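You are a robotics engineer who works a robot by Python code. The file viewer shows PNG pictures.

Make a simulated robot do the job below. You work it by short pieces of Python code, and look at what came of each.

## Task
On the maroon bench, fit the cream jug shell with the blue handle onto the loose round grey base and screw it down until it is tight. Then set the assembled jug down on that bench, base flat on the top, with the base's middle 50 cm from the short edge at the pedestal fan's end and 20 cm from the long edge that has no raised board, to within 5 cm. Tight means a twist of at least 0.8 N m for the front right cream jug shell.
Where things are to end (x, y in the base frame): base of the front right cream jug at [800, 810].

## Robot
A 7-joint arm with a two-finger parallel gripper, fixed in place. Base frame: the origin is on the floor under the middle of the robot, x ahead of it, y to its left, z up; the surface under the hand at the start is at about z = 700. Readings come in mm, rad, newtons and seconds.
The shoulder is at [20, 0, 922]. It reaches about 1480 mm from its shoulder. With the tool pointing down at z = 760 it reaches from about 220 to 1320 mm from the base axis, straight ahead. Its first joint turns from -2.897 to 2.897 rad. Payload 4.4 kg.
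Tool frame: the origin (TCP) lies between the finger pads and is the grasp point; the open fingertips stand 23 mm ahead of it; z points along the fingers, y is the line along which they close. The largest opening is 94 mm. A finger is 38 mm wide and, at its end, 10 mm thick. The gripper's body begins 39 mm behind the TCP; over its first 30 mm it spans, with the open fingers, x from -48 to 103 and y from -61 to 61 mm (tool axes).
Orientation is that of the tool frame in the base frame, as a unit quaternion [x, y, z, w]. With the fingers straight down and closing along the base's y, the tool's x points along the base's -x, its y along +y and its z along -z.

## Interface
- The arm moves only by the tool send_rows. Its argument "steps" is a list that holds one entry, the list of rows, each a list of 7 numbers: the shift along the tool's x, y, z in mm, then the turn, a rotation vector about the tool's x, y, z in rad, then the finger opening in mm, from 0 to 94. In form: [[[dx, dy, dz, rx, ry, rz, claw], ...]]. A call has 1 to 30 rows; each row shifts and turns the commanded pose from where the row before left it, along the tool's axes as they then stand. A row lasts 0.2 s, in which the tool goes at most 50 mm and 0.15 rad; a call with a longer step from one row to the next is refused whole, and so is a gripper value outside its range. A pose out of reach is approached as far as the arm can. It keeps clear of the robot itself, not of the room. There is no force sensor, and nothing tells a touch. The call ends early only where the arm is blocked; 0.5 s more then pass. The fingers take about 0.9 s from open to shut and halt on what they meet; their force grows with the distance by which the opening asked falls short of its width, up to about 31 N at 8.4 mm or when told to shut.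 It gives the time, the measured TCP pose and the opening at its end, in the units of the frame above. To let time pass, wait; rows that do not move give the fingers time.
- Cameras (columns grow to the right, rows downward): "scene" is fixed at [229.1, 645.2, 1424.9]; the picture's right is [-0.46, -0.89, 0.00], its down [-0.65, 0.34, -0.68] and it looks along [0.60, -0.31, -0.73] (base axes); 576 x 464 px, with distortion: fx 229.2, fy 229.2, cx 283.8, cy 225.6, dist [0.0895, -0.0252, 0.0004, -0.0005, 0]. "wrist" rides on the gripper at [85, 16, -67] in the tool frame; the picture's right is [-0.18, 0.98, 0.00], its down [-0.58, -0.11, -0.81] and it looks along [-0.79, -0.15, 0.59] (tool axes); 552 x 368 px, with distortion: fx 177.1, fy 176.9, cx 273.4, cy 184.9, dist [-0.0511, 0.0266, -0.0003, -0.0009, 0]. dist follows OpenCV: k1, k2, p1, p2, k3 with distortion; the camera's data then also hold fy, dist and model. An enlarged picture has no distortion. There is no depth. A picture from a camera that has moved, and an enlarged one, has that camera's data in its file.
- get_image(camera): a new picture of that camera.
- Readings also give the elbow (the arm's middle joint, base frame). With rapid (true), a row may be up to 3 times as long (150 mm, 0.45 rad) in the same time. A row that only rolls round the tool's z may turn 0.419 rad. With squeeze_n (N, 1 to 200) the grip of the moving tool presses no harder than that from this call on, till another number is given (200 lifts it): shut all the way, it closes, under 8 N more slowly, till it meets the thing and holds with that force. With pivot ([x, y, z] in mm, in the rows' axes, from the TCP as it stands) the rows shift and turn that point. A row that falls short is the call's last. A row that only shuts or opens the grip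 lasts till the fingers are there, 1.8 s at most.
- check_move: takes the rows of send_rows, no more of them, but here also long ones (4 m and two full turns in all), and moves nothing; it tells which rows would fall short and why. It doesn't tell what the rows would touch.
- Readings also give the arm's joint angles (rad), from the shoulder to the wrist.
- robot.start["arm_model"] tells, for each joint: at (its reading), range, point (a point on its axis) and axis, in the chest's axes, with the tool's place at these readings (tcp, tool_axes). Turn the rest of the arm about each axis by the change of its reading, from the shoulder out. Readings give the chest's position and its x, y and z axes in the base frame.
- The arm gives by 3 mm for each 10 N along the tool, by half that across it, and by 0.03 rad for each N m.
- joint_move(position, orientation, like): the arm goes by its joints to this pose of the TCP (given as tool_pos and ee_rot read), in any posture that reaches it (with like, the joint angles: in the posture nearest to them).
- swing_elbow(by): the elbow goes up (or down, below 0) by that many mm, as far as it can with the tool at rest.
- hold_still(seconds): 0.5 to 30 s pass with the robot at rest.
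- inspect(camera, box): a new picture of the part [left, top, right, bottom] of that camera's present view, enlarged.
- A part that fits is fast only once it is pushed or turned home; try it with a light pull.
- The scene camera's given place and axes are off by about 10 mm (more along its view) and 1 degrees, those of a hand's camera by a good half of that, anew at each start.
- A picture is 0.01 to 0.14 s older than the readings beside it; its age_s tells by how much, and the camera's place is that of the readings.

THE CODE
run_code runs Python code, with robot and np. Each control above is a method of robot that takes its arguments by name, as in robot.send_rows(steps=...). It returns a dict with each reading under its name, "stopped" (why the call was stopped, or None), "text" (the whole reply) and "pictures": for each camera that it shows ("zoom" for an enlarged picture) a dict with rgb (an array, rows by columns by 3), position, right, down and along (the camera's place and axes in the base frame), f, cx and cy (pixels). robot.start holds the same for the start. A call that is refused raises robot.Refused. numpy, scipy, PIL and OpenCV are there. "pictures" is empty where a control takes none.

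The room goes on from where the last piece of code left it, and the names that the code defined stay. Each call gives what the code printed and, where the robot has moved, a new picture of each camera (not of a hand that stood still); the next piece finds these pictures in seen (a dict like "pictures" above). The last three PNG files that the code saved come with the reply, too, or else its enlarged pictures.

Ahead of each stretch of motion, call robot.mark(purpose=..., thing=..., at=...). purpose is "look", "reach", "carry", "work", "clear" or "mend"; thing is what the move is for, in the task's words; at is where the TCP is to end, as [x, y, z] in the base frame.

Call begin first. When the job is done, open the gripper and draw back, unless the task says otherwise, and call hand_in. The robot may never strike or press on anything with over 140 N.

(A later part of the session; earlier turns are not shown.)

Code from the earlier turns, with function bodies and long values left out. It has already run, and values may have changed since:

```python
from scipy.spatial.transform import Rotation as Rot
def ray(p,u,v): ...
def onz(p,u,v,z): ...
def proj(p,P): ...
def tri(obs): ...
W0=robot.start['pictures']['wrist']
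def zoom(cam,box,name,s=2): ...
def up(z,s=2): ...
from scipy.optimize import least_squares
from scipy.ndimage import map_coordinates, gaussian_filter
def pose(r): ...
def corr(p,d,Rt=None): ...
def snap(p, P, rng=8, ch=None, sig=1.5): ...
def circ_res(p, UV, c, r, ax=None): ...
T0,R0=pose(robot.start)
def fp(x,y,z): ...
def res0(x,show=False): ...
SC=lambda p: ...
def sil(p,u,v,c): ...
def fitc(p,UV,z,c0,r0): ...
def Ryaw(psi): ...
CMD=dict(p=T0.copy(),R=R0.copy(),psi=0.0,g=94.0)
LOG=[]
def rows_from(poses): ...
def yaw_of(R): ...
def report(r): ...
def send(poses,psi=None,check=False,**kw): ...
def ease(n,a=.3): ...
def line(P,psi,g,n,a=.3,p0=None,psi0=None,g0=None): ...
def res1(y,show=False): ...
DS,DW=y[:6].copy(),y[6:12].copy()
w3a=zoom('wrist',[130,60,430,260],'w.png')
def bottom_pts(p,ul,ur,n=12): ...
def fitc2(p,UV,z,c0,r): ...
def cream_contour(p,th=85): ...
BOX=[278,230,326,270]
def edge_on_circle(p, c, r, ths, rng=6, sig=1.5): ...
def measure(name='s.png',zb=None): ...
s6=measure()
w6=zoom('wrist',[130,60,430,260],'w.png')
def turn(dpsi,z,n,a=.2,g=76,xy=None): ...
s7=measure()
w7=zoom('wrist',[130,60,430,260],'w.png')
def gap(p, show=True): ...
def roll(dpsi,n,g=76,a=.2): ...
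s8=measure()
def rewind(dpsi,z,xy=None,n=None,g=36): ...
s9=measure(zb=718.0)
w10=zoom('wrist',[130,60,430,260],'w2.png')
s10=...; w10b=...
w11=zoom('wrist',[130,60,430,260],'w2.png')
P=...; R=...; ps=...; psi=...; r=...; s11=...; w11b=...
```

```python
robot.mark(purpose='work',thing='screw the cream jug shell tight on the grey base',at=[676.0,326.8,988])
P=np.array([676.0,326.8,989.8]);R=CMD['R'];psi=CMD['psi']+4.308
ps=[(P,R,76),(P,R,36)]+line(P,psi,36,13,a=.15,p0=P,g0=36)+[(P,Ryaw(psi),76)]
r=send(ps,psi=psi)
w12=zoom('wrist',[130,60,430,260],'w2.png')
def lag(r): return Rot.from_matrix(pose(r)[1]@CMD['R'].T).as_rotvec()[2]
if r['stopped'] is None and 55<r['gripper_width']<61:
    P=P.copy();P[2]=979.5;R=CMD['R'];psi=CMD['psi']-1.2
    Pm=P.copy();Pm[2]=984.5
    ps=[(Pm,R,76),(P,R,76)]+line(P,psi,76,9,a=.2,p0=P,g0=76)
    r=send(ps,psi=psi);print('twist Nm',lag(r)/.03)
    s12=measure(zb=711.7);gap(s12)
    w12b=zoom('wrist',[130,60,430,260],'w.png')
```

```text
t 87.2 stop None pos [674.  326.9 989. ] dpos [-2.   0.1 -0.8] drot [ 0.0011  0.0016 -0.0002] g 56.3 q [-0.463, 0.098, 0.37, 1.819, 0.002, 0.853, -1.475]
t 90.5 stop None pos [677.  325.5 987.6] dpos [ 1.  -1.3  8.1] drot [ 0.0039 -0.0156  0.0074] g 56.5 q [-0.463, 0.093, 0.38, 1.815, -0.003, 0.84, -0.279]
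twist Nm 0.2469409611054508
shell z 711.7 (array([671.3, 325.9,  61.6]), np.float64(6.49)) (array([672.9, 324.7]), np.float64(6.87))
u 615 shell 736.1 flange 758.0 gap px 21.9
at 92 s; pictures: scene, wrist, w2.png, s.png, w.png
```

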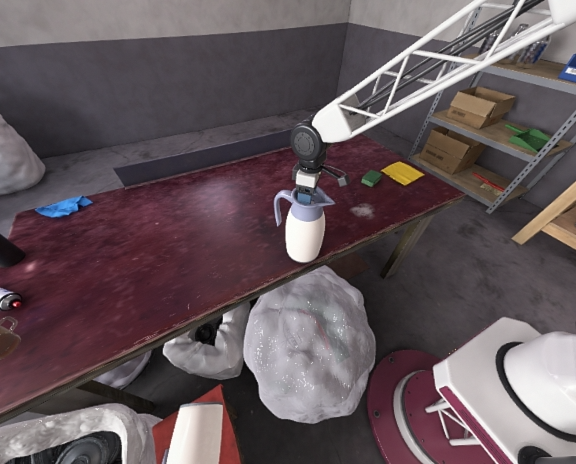

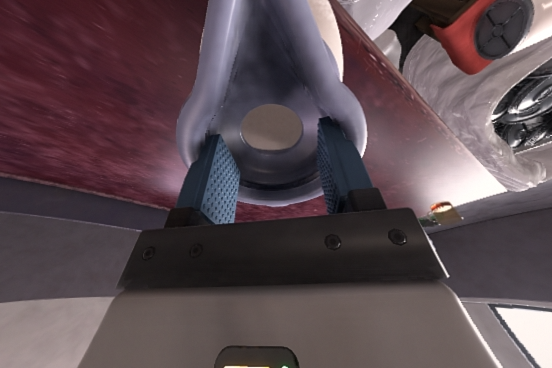

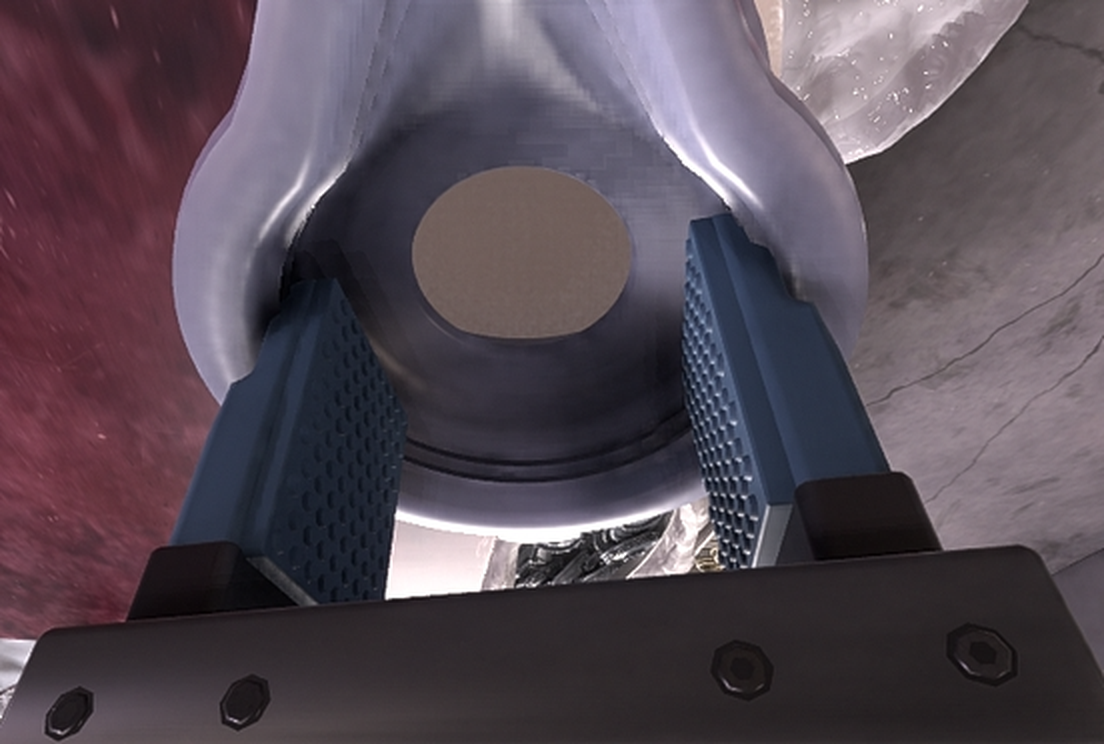

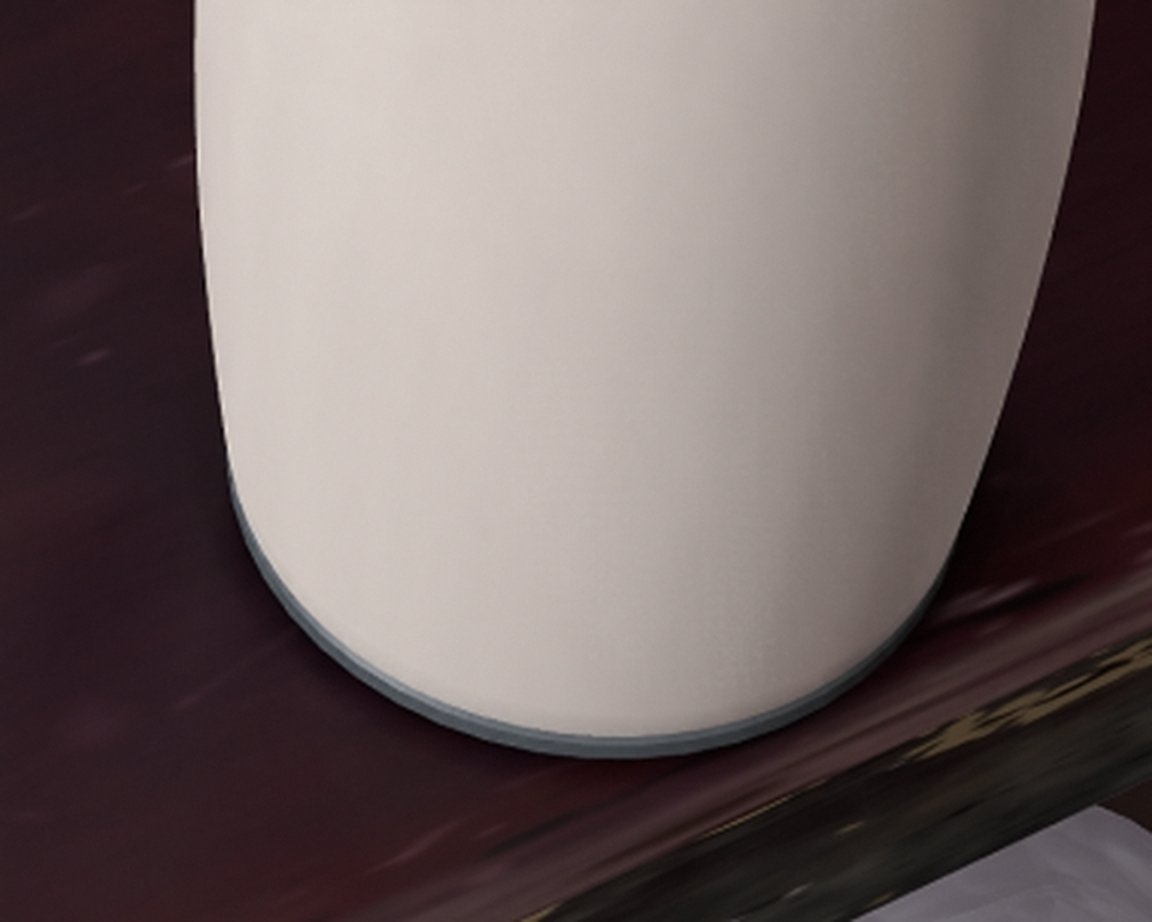

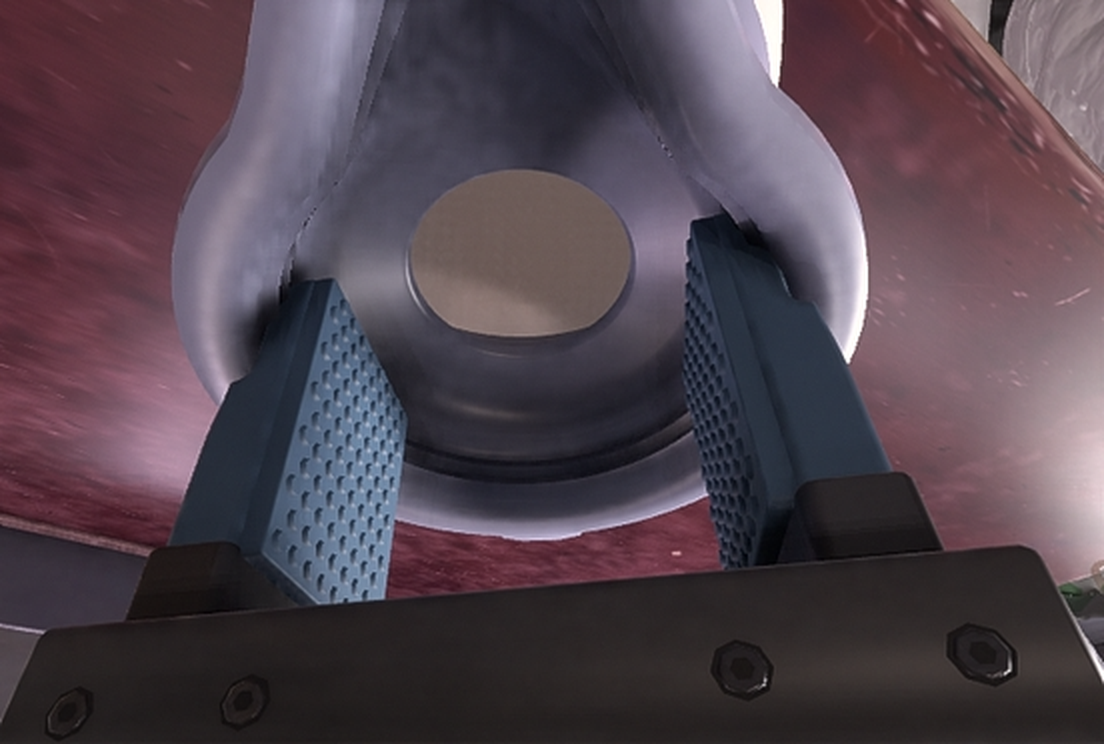

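```python
def toolcam(p,r):
    # camera of picture p expressed in the tool frame (corrected)
    q=dict(p);Tn,Rn=T0,R0
    q['position']=Rn.T@(np.array(W0['position'])-Tn)
    for k in('right','down','along'): q[k]=Rn.T@np.array(W0[k])
    return corr(q,DW)
def hole_fit(p,guess):
    q=toolcam(p,None)
    th=np.radians(np.linspace(-100,100,17))
    P=np.array(guess)+20.4*np.c_[np.cos(th),np.sin(th),0*th]
    e=snap(p,proj(q,P),rng=14,sig=1.2)
    s=least_squares(lambda a:circ_res(q,e,a,20.4),guess,loss='soft_l1');return s.x.round(1),np.std(s.fun).round(2)
def rim_fit(p,UV,guess):
    q=toolcam(p,None);e=np.r_[snap(p,UV[0],rng=6),snap(p,UV[1],rng=6)]
    s=least_squares(lambda a:circ_res(q,e,a,52.6),guess,loss='soft_l1');return s.x.round(1),np.std(s.fun).round(2)
for n,p in dict(w3a=w3a,w6=w6,w7=w7,w10=w10,w10b=w10b,w11=w11,w11b=w11b).items(): print(n,hole_fit(p,[0,0,37.7]))
for n,p in dict(w12=w12,w12b=w12b).items(): print(n,hole_fit(p,[3,0,37.7]))
print(rim_fit(w11b,([(215,380),(195,330),(192,280),(205,210),(260,125)],[(450,33),(540,27),(640,42),(740,87),(820,165),(852,235)]),[0,0,9.7]))
print(rim_fit(w12b,([(215,390),(185,340),(173,280),(180,215),(200,165)],[(810,120),(845,175),(865,240),(866,300),(855,345)]),[3,0,9.7]))
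print(CMD['psi'],CMD['R'].round(2))
```

```text
w3a (array([ 0.5, -0.2, 35.9]), np.float64(0.87))
w6 (array([ 0.7, -0. , 35.6]), np.float64(0.88))
w7 (array([ 0.5, -0.2, 35.9]), np.float64(1.13))
w10 (array([ 0.7,  0. , 35.6]), np.float64(1.0))
w10b (array([ 0.6, -0. , 35.6]), np.float64(0.97))
w11 (array([ 0.9, -0. , 36.2]), np.float64(0.9))
w11b (array([ 0.9, -0. , 36. ]), np.float64(0.86))
w12 (array([ 5.6,  0.3, 33.6]), np.float64(1.74))
w12b (array([ 6.6,  0.2, 31. ]), np.float64(1.19))
(array([ 0.4, -0.2, 11.3]), np.float64(2.2))
(array([ 3.4, -0.4,  9. ]), np.float64(2.47))
0.7380000000000002 [[-0.74 -0.67  0.  ]
 [-0.67  0.74  0.  ]
 [ 0.    0.   -1.  ]]
at 92 s; pictures: none, as the robot has not moved
```

```python
robot.mark(purpose='mend',thing='centre the grip in the cream jug shell',at=[674.5,324.8,988.5])
P=CMD['p'].copy();P[2]=989.0;R=CMD['R']
r=send([(P,R,76),(P,R,44)])
w13=zoom('wrist',[130,60,430,260],'w.png')
print(hole_fit(w13,[3,0,36]))
s13=zoom('scene',BOX,'s.png');gap(s13)
def flange(p):
    C=cream_contour(p,110);v=C[:,1].max();u=C[C[:,1]>=v-1][:,0].mean()
    X=onz(SC(p),u,v,711);d=X[:2]-np.array(SC(p)['position'])[:2];c=X[:2]+63.2*d/np.linalg.norm(d)
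    e=edge_on_circle(SC(p),[*c,711.3],63.2,np.linspace(-55,55,15),rng=12)
    print('shell bottom',fitc2(SC(p),e,711.3,c,63.2))
flange(s12);flange(s13)
```

```text
t 93.1 stop None pos [675.2 325.8 987.1] dpos [-0.8 -1.  -1.9] drot [ 0.0022 -0.0056  0.0048] g 43.6 q [-0.463, 0.093, 0.38, 1.815, 0.0, 0.85, -0.279]
(array([ 7.7,  0.3, 31.8]), np.float64(3.77))
u 631 shell 747.9 flange 770.0 gap px 22.1
shell bottom (array([668.6, 313.3]), np.float64(7.96))
shell bottom (array([665.7, 312.6]), np.float64(7.06))
at 93 s; pictures: scene, wrist, w.png, s.png
```

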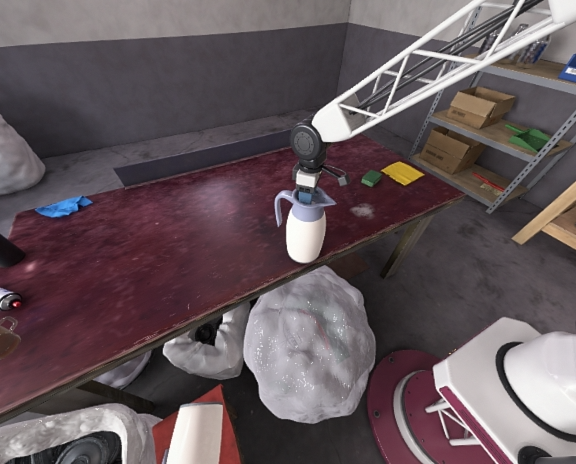

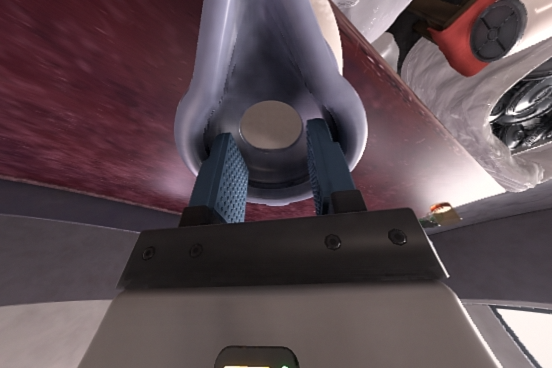

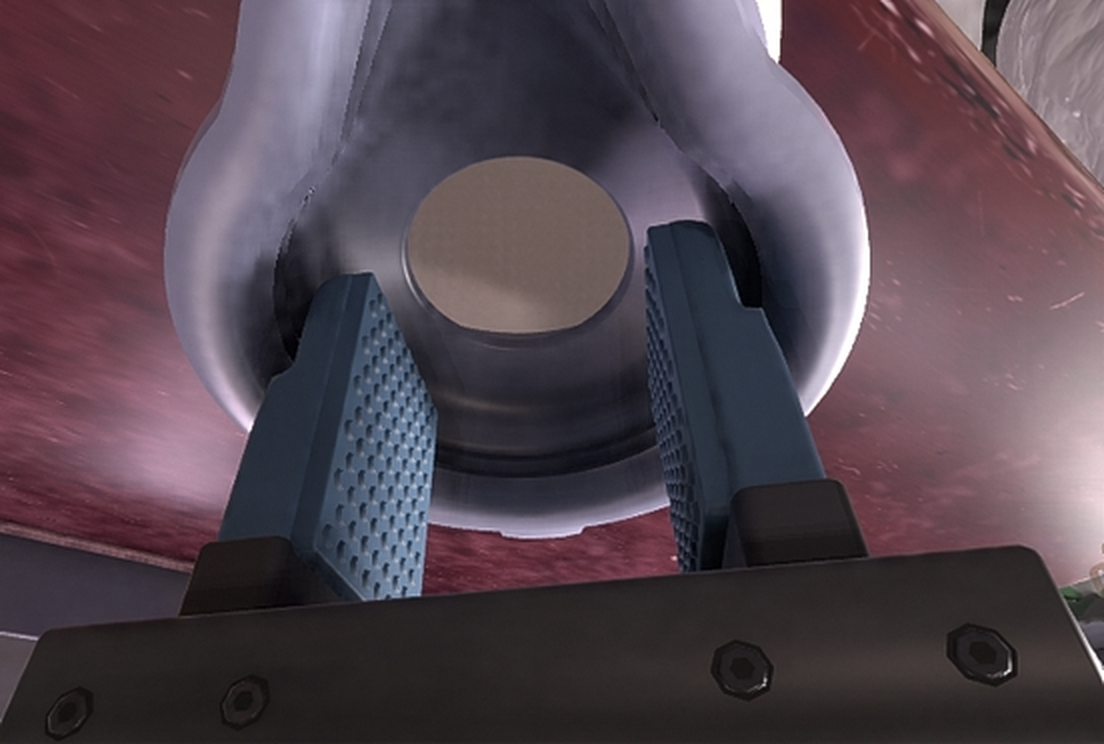

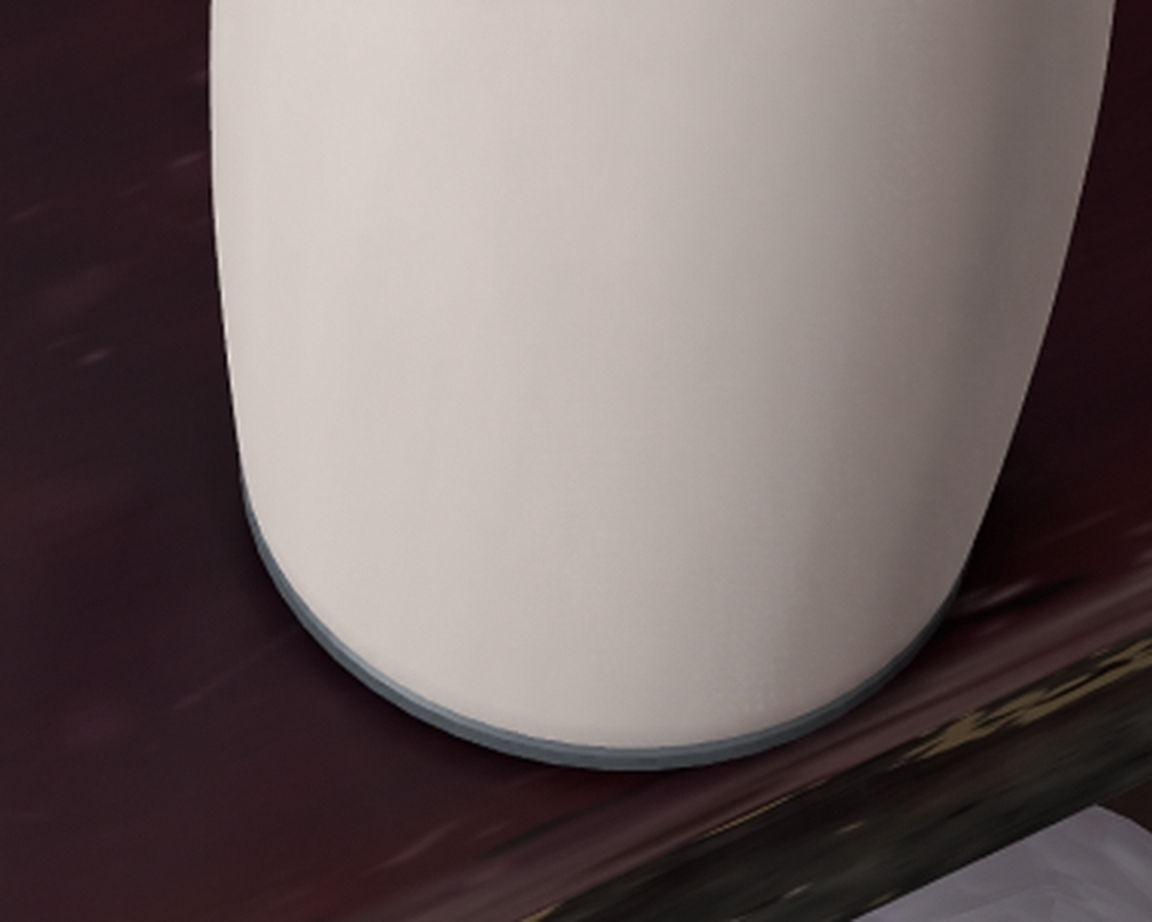

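```python
def hole_fit2(p,pts,z=None):
    q=toolcam(p,None);e=snap(p,pts,rng=5,sig=1.2)
    if z is None:
        s=least_squares(lambda a:circ_res(q,e,a,20.4),[0,0,36.],loss='soft_l1')
    else: s=least_squares(lambda a:circ_res(q,e,[*a,z],20.4),[0,0.],loss='soft_l1')
    return s.x.round(1),np.std(s.fun).round(2)
h13=[(409,250),(415,212),(440,180),(480,161),(520,156),(560,162),(598,182),(622,212),(629,245)]
print(hole_fit2(w13,h13),hole_fit2(w13,h13,35.0))
h11=[(419,270),(427,235),(452,207),(490,190),(527,186),(565,191),(602,210),(625,238),(632,268)]
print(hole_fit2(w11b,h11))
print(rim_fit(w13,([(230,408),(190,355),(168,295),(167,240),(185,170)],[(815,115),(850,175),(868,240),(868,300),(845,365),(815,405)]),[3,0,9.7]))
def flange(p,zb=711.3):
    C=cream_contour(p,120);v=C[:,1].max();u=C[C[:,1]>=v-1][:,0].mean()
    out=[]
    for uu in np.linspace(u-270,u+250,15):
        q=C[np.abs(C[:,0]-round(uu))<.5];out.append(q[q[:,1].argmax()])
    e=snap(p,out,rng=4)
    res=fitc2(SC(p),e,zb,(675,325),63.2);print('shell bottom',res);return res[0]
flange(s9,718.0);flange(s10,715.2);flange(s11,712.1);flange(s12,711.5);flange(s13,711.5)
for r_ in LOG[-8:]: print(r_['tool_pos'])
```

```text
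(array([ 8.4,  0.1, 31.3]), np.float64(0.67)) (array([ 6.6, -0.4]), np.float64(1.82))
(array([ 1.2, -0. , 35.3]), np.float64(0.33))
(array([ 5.3, -0.5,  9.4]), np.float64(1.42))
shell bottom (array([681.3, 333.4]), np.float64(22.2))
shell bottom (array([682. , 333.9]), np.float64(20.48))
shell bottom (array([675.4, 327.7]), np.float64(3.32))
shell bottom (array([681.2, 332.4]), np.float64(20.78))
shell bottom (array([678.6, 331.5]), np.float64(22.06))
[675.3, 329.5, 997.3]
[674.6, 328.7, 995.7]
[676.9, 328.5, 993.0]
[675.0, 327.6, 993.3]
[675.0, 327.2, 988.5]
[674.0, 326.9, 989.0]
[677.0, 325.5, 987.6]
[675.2, 325.8, 987.1]
at 93 s; pictures: none, as the robot has not moved
```

```python
def flange(p,zb=711.3):
    g=gaussian_filter(p['rgb'][...,0].astype(float),1.2);d=-np.gradient(g,axis=0);out=[]
    for u in range(330,860,35):
        i=560+np.argmax(d[560:820,u]);w=d[i-2:i+3,u];out.append((u,w@np.arange(i-2,i+3)/w.sum()))
    res=fitc2(SC(p),out,zb,(675,325),63.2);print('shell bottom',res);return res[0]
for p,z in ((s6,721.0),(s7,720.1),(s8,717.9),(s9,717.9),(s10,715.1),(s11,712.0),(s12,711.4),(s13,711.4)): flange(p,z)
```

```text
shell bottom (array([675.2, 328.8]), np.float64(0.31))
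shell bottom (array([677.3, 329.3]), np.float64(0.33))
shell bottom (array([676.6, 326.8]), np.float64(0.48))
shell bottom (array([675.6, 325.1]), np.float64(0.4))
shell bottom (array([675.7, 325. ]), np.float64(0.27))
shell bottom (array([667. , 319.2]), np.float64(31.13))
shell bottom (array([667.2, 318.6]), np.float64(31.76))
shell bottom (array([664.3, 317.9]), np.float64(24.31))
at 93 s; pictures: none, as the robot has not moved
```

```python
def flange(p,zb=711.3,show=False):
    g=gaussian_filter(p['rgb'][...,0].astype(float),1.2);d=-np.gradient(g,axis=0);out=[]
    for u in range(330,860,35):
        i=560+np.argmax(d[560:800,u]);w=d[i-2:i+3,u];out.append((u,w@np.arange(i-2,i+3)/w.sum()))
    q=SC(p)
    s=least_squares(lambda a:circ_res(q,out,[*a,zb],63.2),[675,323.],loss='cauchy')
    print('shell bottom',s.x.round(1),np.median(np.abs(s.fun)).round(2))
    if show: print(np.array(out).round(),s.fun.round(1))
    return s.x
for p,z in ((s11,712.0),(s12,711.4),(s13,711.4)): flange(p,z)
```

```text
shell bottom [675.1 325.2] 0.21
shell bottom [674.6 322. ] 0.27
shell bottom [671.5 320.7] 0.34
at 93 s; pictures: none, as the robot has not moved
```

```python
robot.mark(purpose='work',thing='screw the cream jug shell tight on the grey base',at=[672.4,323.3,987.5])
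P=np.array([672.4,323.3,989.3]);R=CMD['R']
r=send([(P,R,44),(P,R,76)])
w14=zoom('wrist',[130,60,430,260],'w2.png');print(hole_fit(w14,[1,0,35.5]))
if r['stopped'] is None and 57<r['gripper_width']<61:
    P=P.copy();P[2]=978.5;psi=CMD['psi']-0.7
    Pm=P.copy();Pm[2]=984
    ps=[(Pm,R,76),(P,R,76)]+line(P,psi,76,7,a=.2,p0=P,g0=76)
    r=send(ps,psi=psi);print('twist Nm',lag(r)/.03)
    s14=zoom('scene',BOX,'s.png');gap(s14);flange(s14,711.1)
    w14b=zoom('wrist',[130,60,430,260],'w.png');print(hole_fit(w14b,[1,0,35.5]))
```

```text
t 98.4 stop None pos [672.5 323.4 989. ] dpos [ 0.1  0.1 -0.3] drot [ 0.0022 -0.0056  0.0048] g 57.5 q [-0.461, 0.086, 0.38, 1.82, 0.0, 0.85, -0.281]
(array([ 4.3,  0.2, 33.5]), np.float64(2.31))
t 101.6 stop None pos [672.3 323.4 988.5] dpos [-0.1  0.1 10. ] drot [ 0.0001 -0.006   0.016 ] g 57.8 q [-0.463, 0.084, 0.386, 1.819, -0.003, 0.848, 0.41]
twist Nm 0.5328945270237505
u 629 shell 753.0 flange 775.0 gap px 22.1
shell bottom [670.9 321.4] 0.38
(array([ 2.5, -0.4, 37. ]), np.float64(1.31))
at 103 s; pictures: scene, wrist, w2.png, s.png, w.png
```

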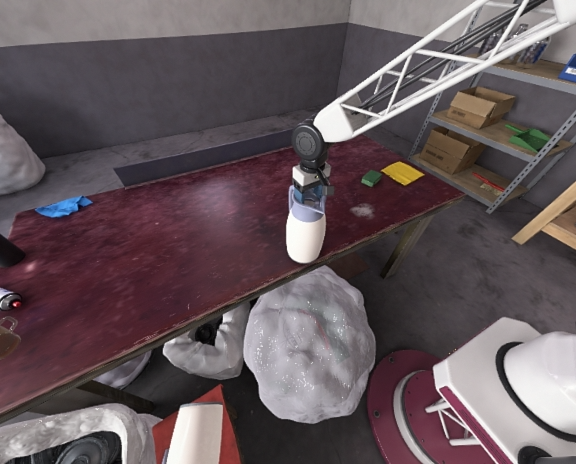

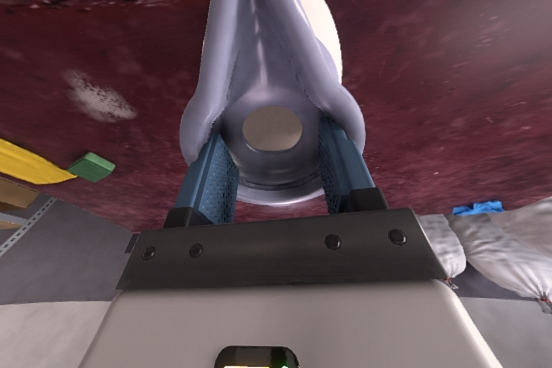

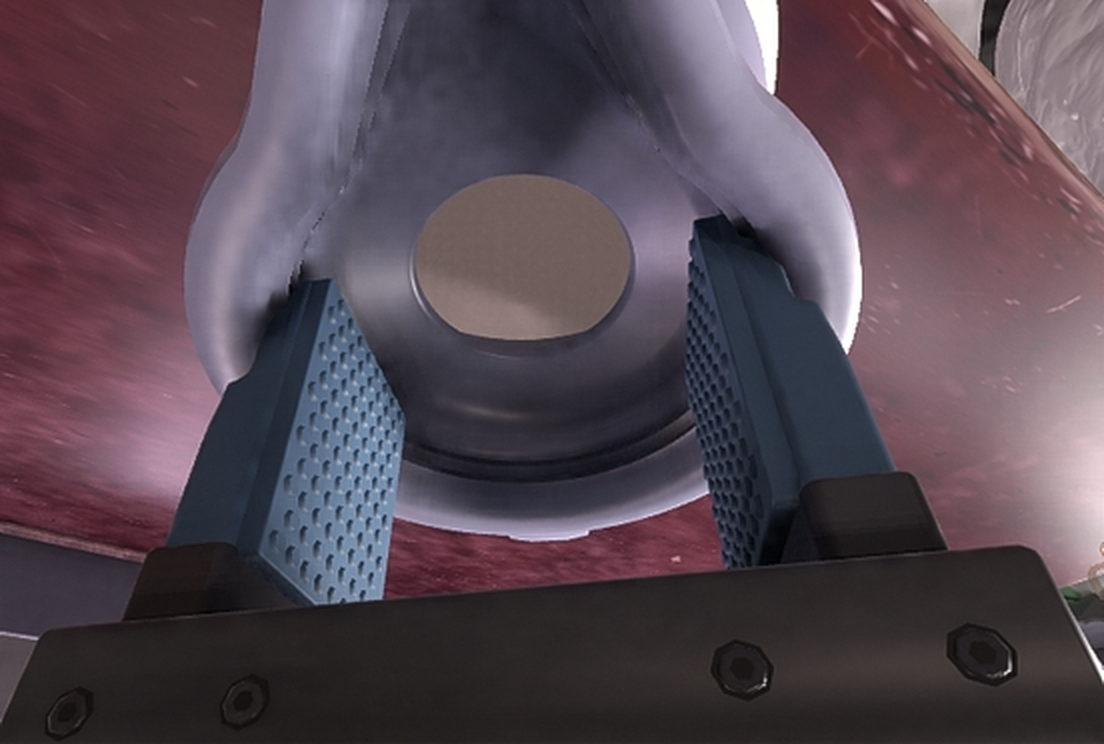

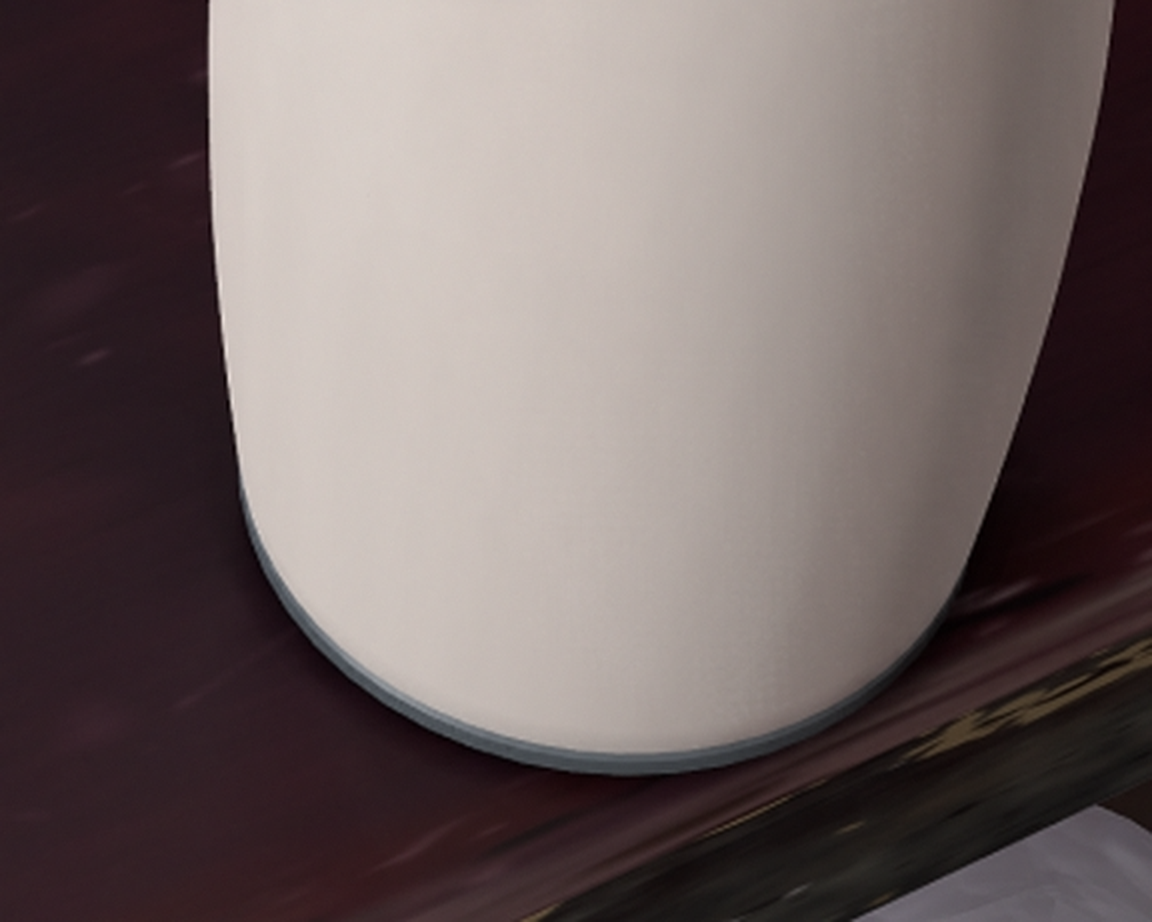

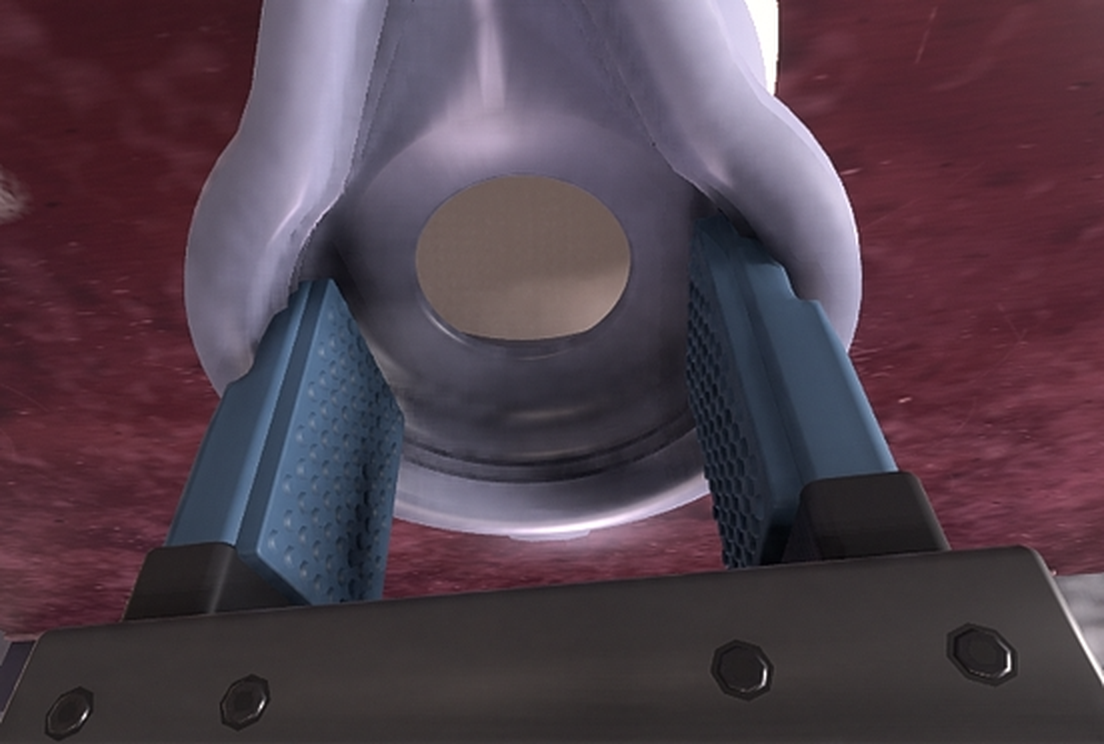

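```python
robot.mark(purpose='work',thing='screw the cream jug shell tight on the grey base',at=[672.4,323.3,987.5])
P=CMD['p'].copy();P[2]=971.0;R=CMD['R'];psi=CMD['psi']-0.4
ps=line(P,CMD['psi'],76,3,a=.3,g0=76)+line(P,psi,76,6,a=.2,p0=P,g0=76)
r=send(ps,psi=psi);print('twist Nm',lag(r)/.03)
r2=robot.get_image(camera='wrist');print(r2['text'])
s15=zoom('scene',BOX,'s.png');gap(s15);flange(s15,711.1)
w15=zoom('wrist',[130,60,430,260],'w.png');print(hole_fit(w15,[2,0,35.5]))
```

```text
t 105.4 stop None pos [673.  324.2 988.7] dpos [ 0.6  0.9 17.7] drot [-0.0018 -0.0098  0.0245] g 57.7 q [-0.463, 0.106, 0.347, 1.84, -0.01, 0.843, 0.808]
twist Nm 0.8156796233332733
taken
u 616 shell 748.8 flange 770.0 gap px 21.2
shell bottom [672.3 322.4] 0.36
(array([ 3.1, -0.1, 35.2]), np.float64(2.36))
at 107 s; pictures: scene, wrist, s.png, w.png
```

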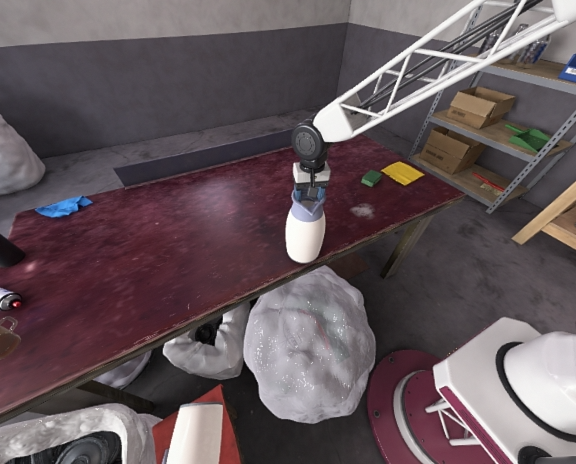

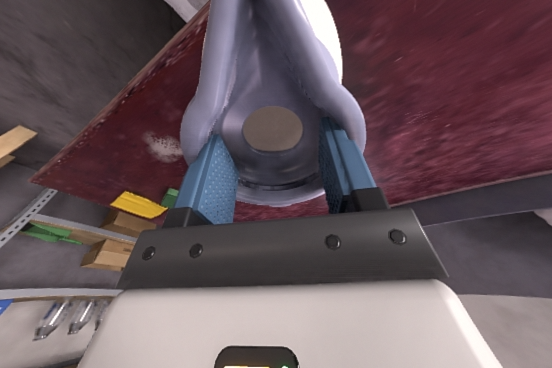

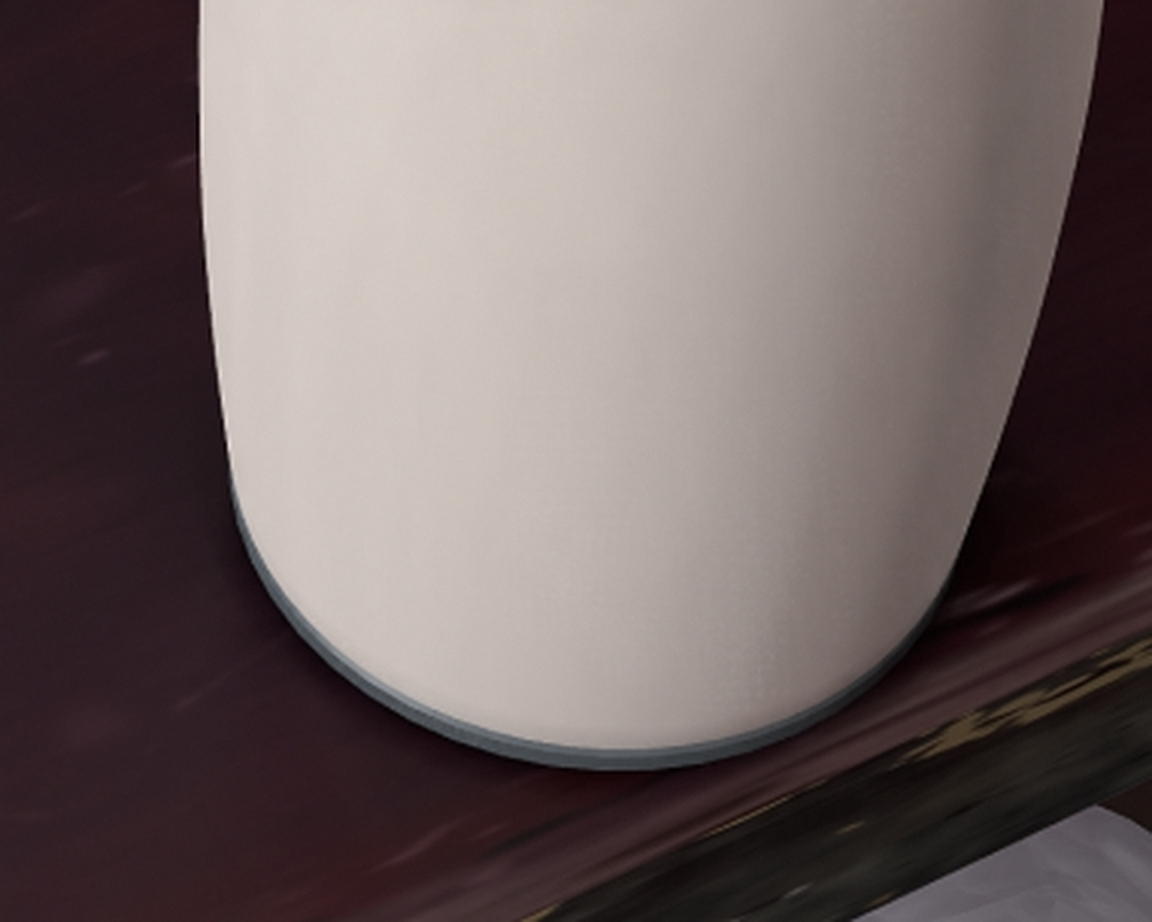

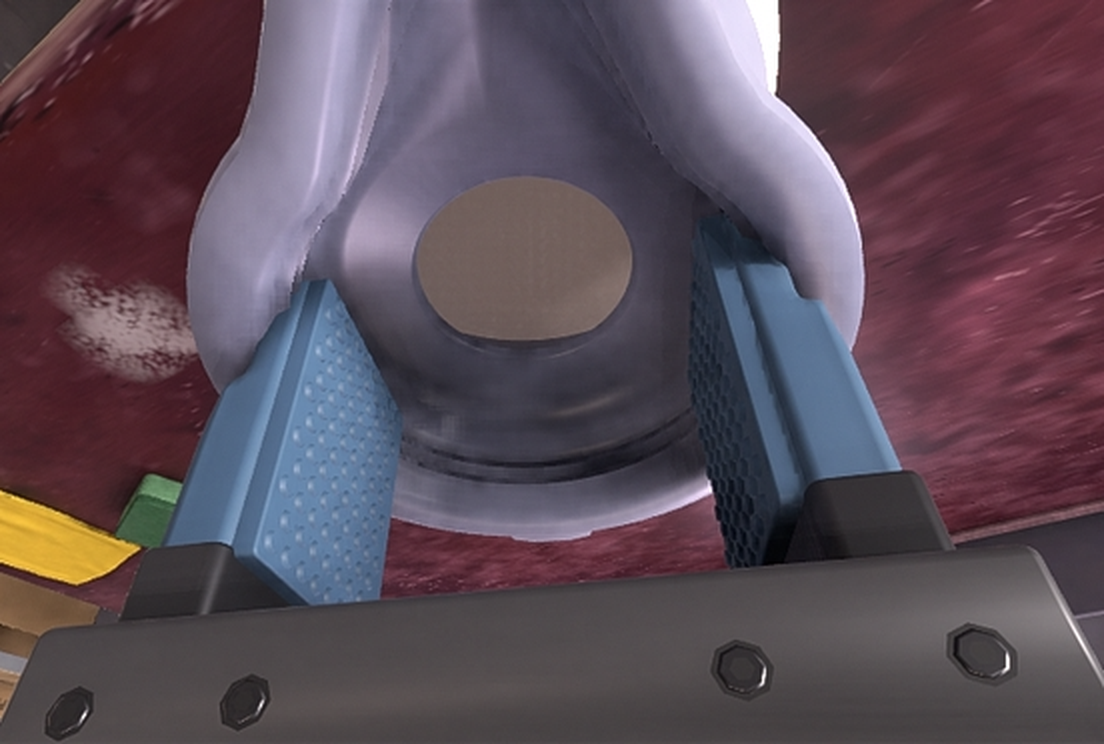

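```python
r=roll(-0.35,5);print('twist Nm',lag(r)/.03)
s16=zoom('scene',BOX,'s.png');gap(s16);flange(s16,711.1)
w16=zoom('wrist',[130,60,430,260],'w.png');print(hole_fit(w16,[2,0,35.5]))
```

```text
t 110.5 stop None pos [673.3 324.3 988.4] dpos [ 0.9  1.  17.4] drot [-0.0021 -0.0056  0.0268] g 58.5 q [-0.463, 0.106, 0.351, 1.836, -0.005, 0.845, 1.152]
twist Nm 0.8919713786172342
u 611 shell 749.1 flange 770.9 gap px 21.8
shell bottom [672.7 323.5] 0.34
(array([ 3.6,  0.2, 33.7]), np.float64(1.48))
at 112 s; pictures: scene, wrist, s.png, w.png
```

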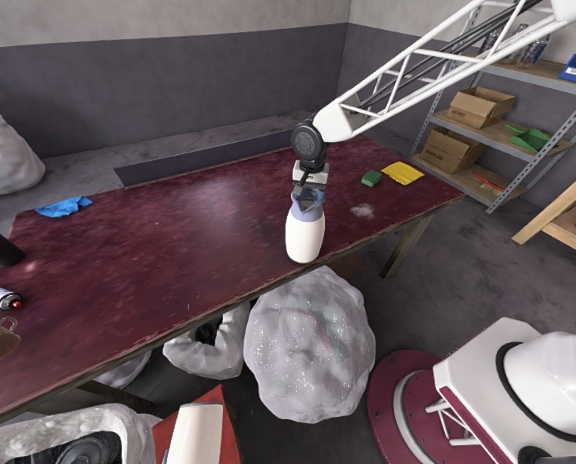

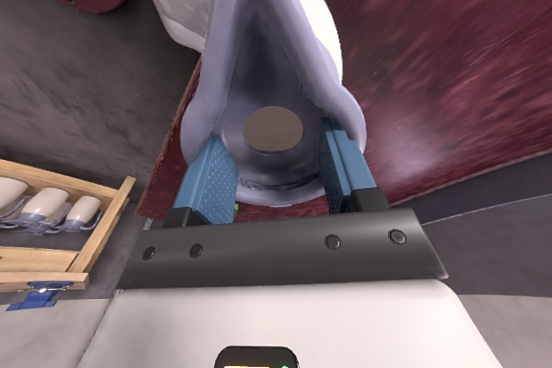

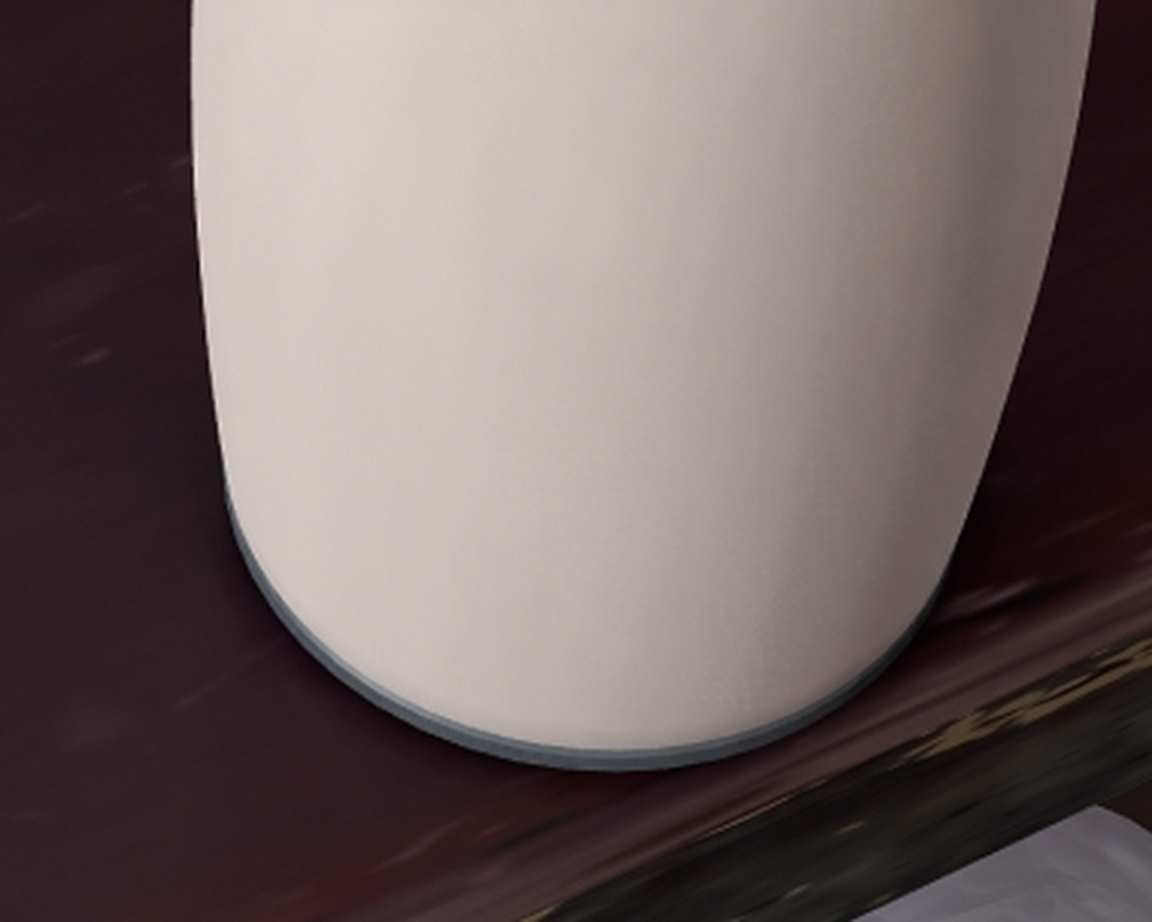

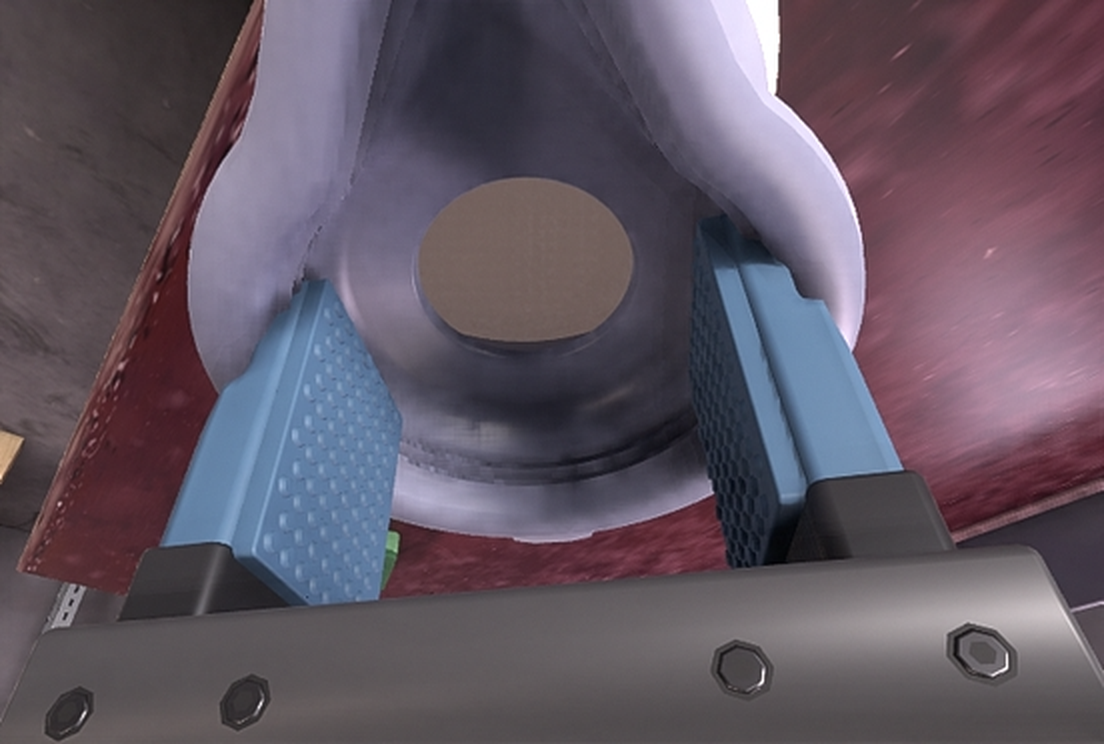

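```python
P=CMD['p'].copy();P[2]=962.5;psi=CMD['psi']-0.45
ps=line(P,CMD['psi'],76,4,a=.3,g0=76)+line(P,psi,76,7,a=.2,p0=P,g0=76)
r=send(ps,psi=psi);print('twist Nm',lag(r)/.03);print(r['text'])
s17=zoom('scene',BOX,'s.png');gap(s17);flange(s17,711.1)
w17=zoom('wrist',[130,60,430,260],'w.png');print(hole_fit(w17,[2,0,35.5]))
```

```text
t 116.5 stop None pos [674.5 324.3 987.8] dpos [ 2.1  1.  25.3] drot [-0.0044 -0.0067  0.0331] g 58.7 q [-0.463, 0.105, 0.354, 1.834, -0.007, 0.843, 1.593]
twist Nm 1.1047535702314242
t: 116.5
tool_pos: [674.5, 324.3, 987.8]
ee_rot: [0.535, 0.845, 0.0, 0.004]
gripper_width: 58.7
joint angles: [-0.463, 0.105, 0.354, 1.834, -0.007, 0.843, 1.593]
elbow: [223.0, 100.9, 1541.9]
joints allow a turn about the tool's z of: [1.396, -4.538]
chest position: [0.2, -0.4, 923.4]
chest axes: [[1.0, 0.0, 0.0003], [0.0, 1.0, 0.0002], [-0.0003, -0.0002, 1.0]]
u 605 shell 743.9 flange 764.2 gap px 20.2
shell bottom [673.9 323.4] 0.32
(array([ 2.5,  0.2, 35.3]), np.float64(1.13))
at 118 s; pictures: scene, wrist, s.png, w.png
```

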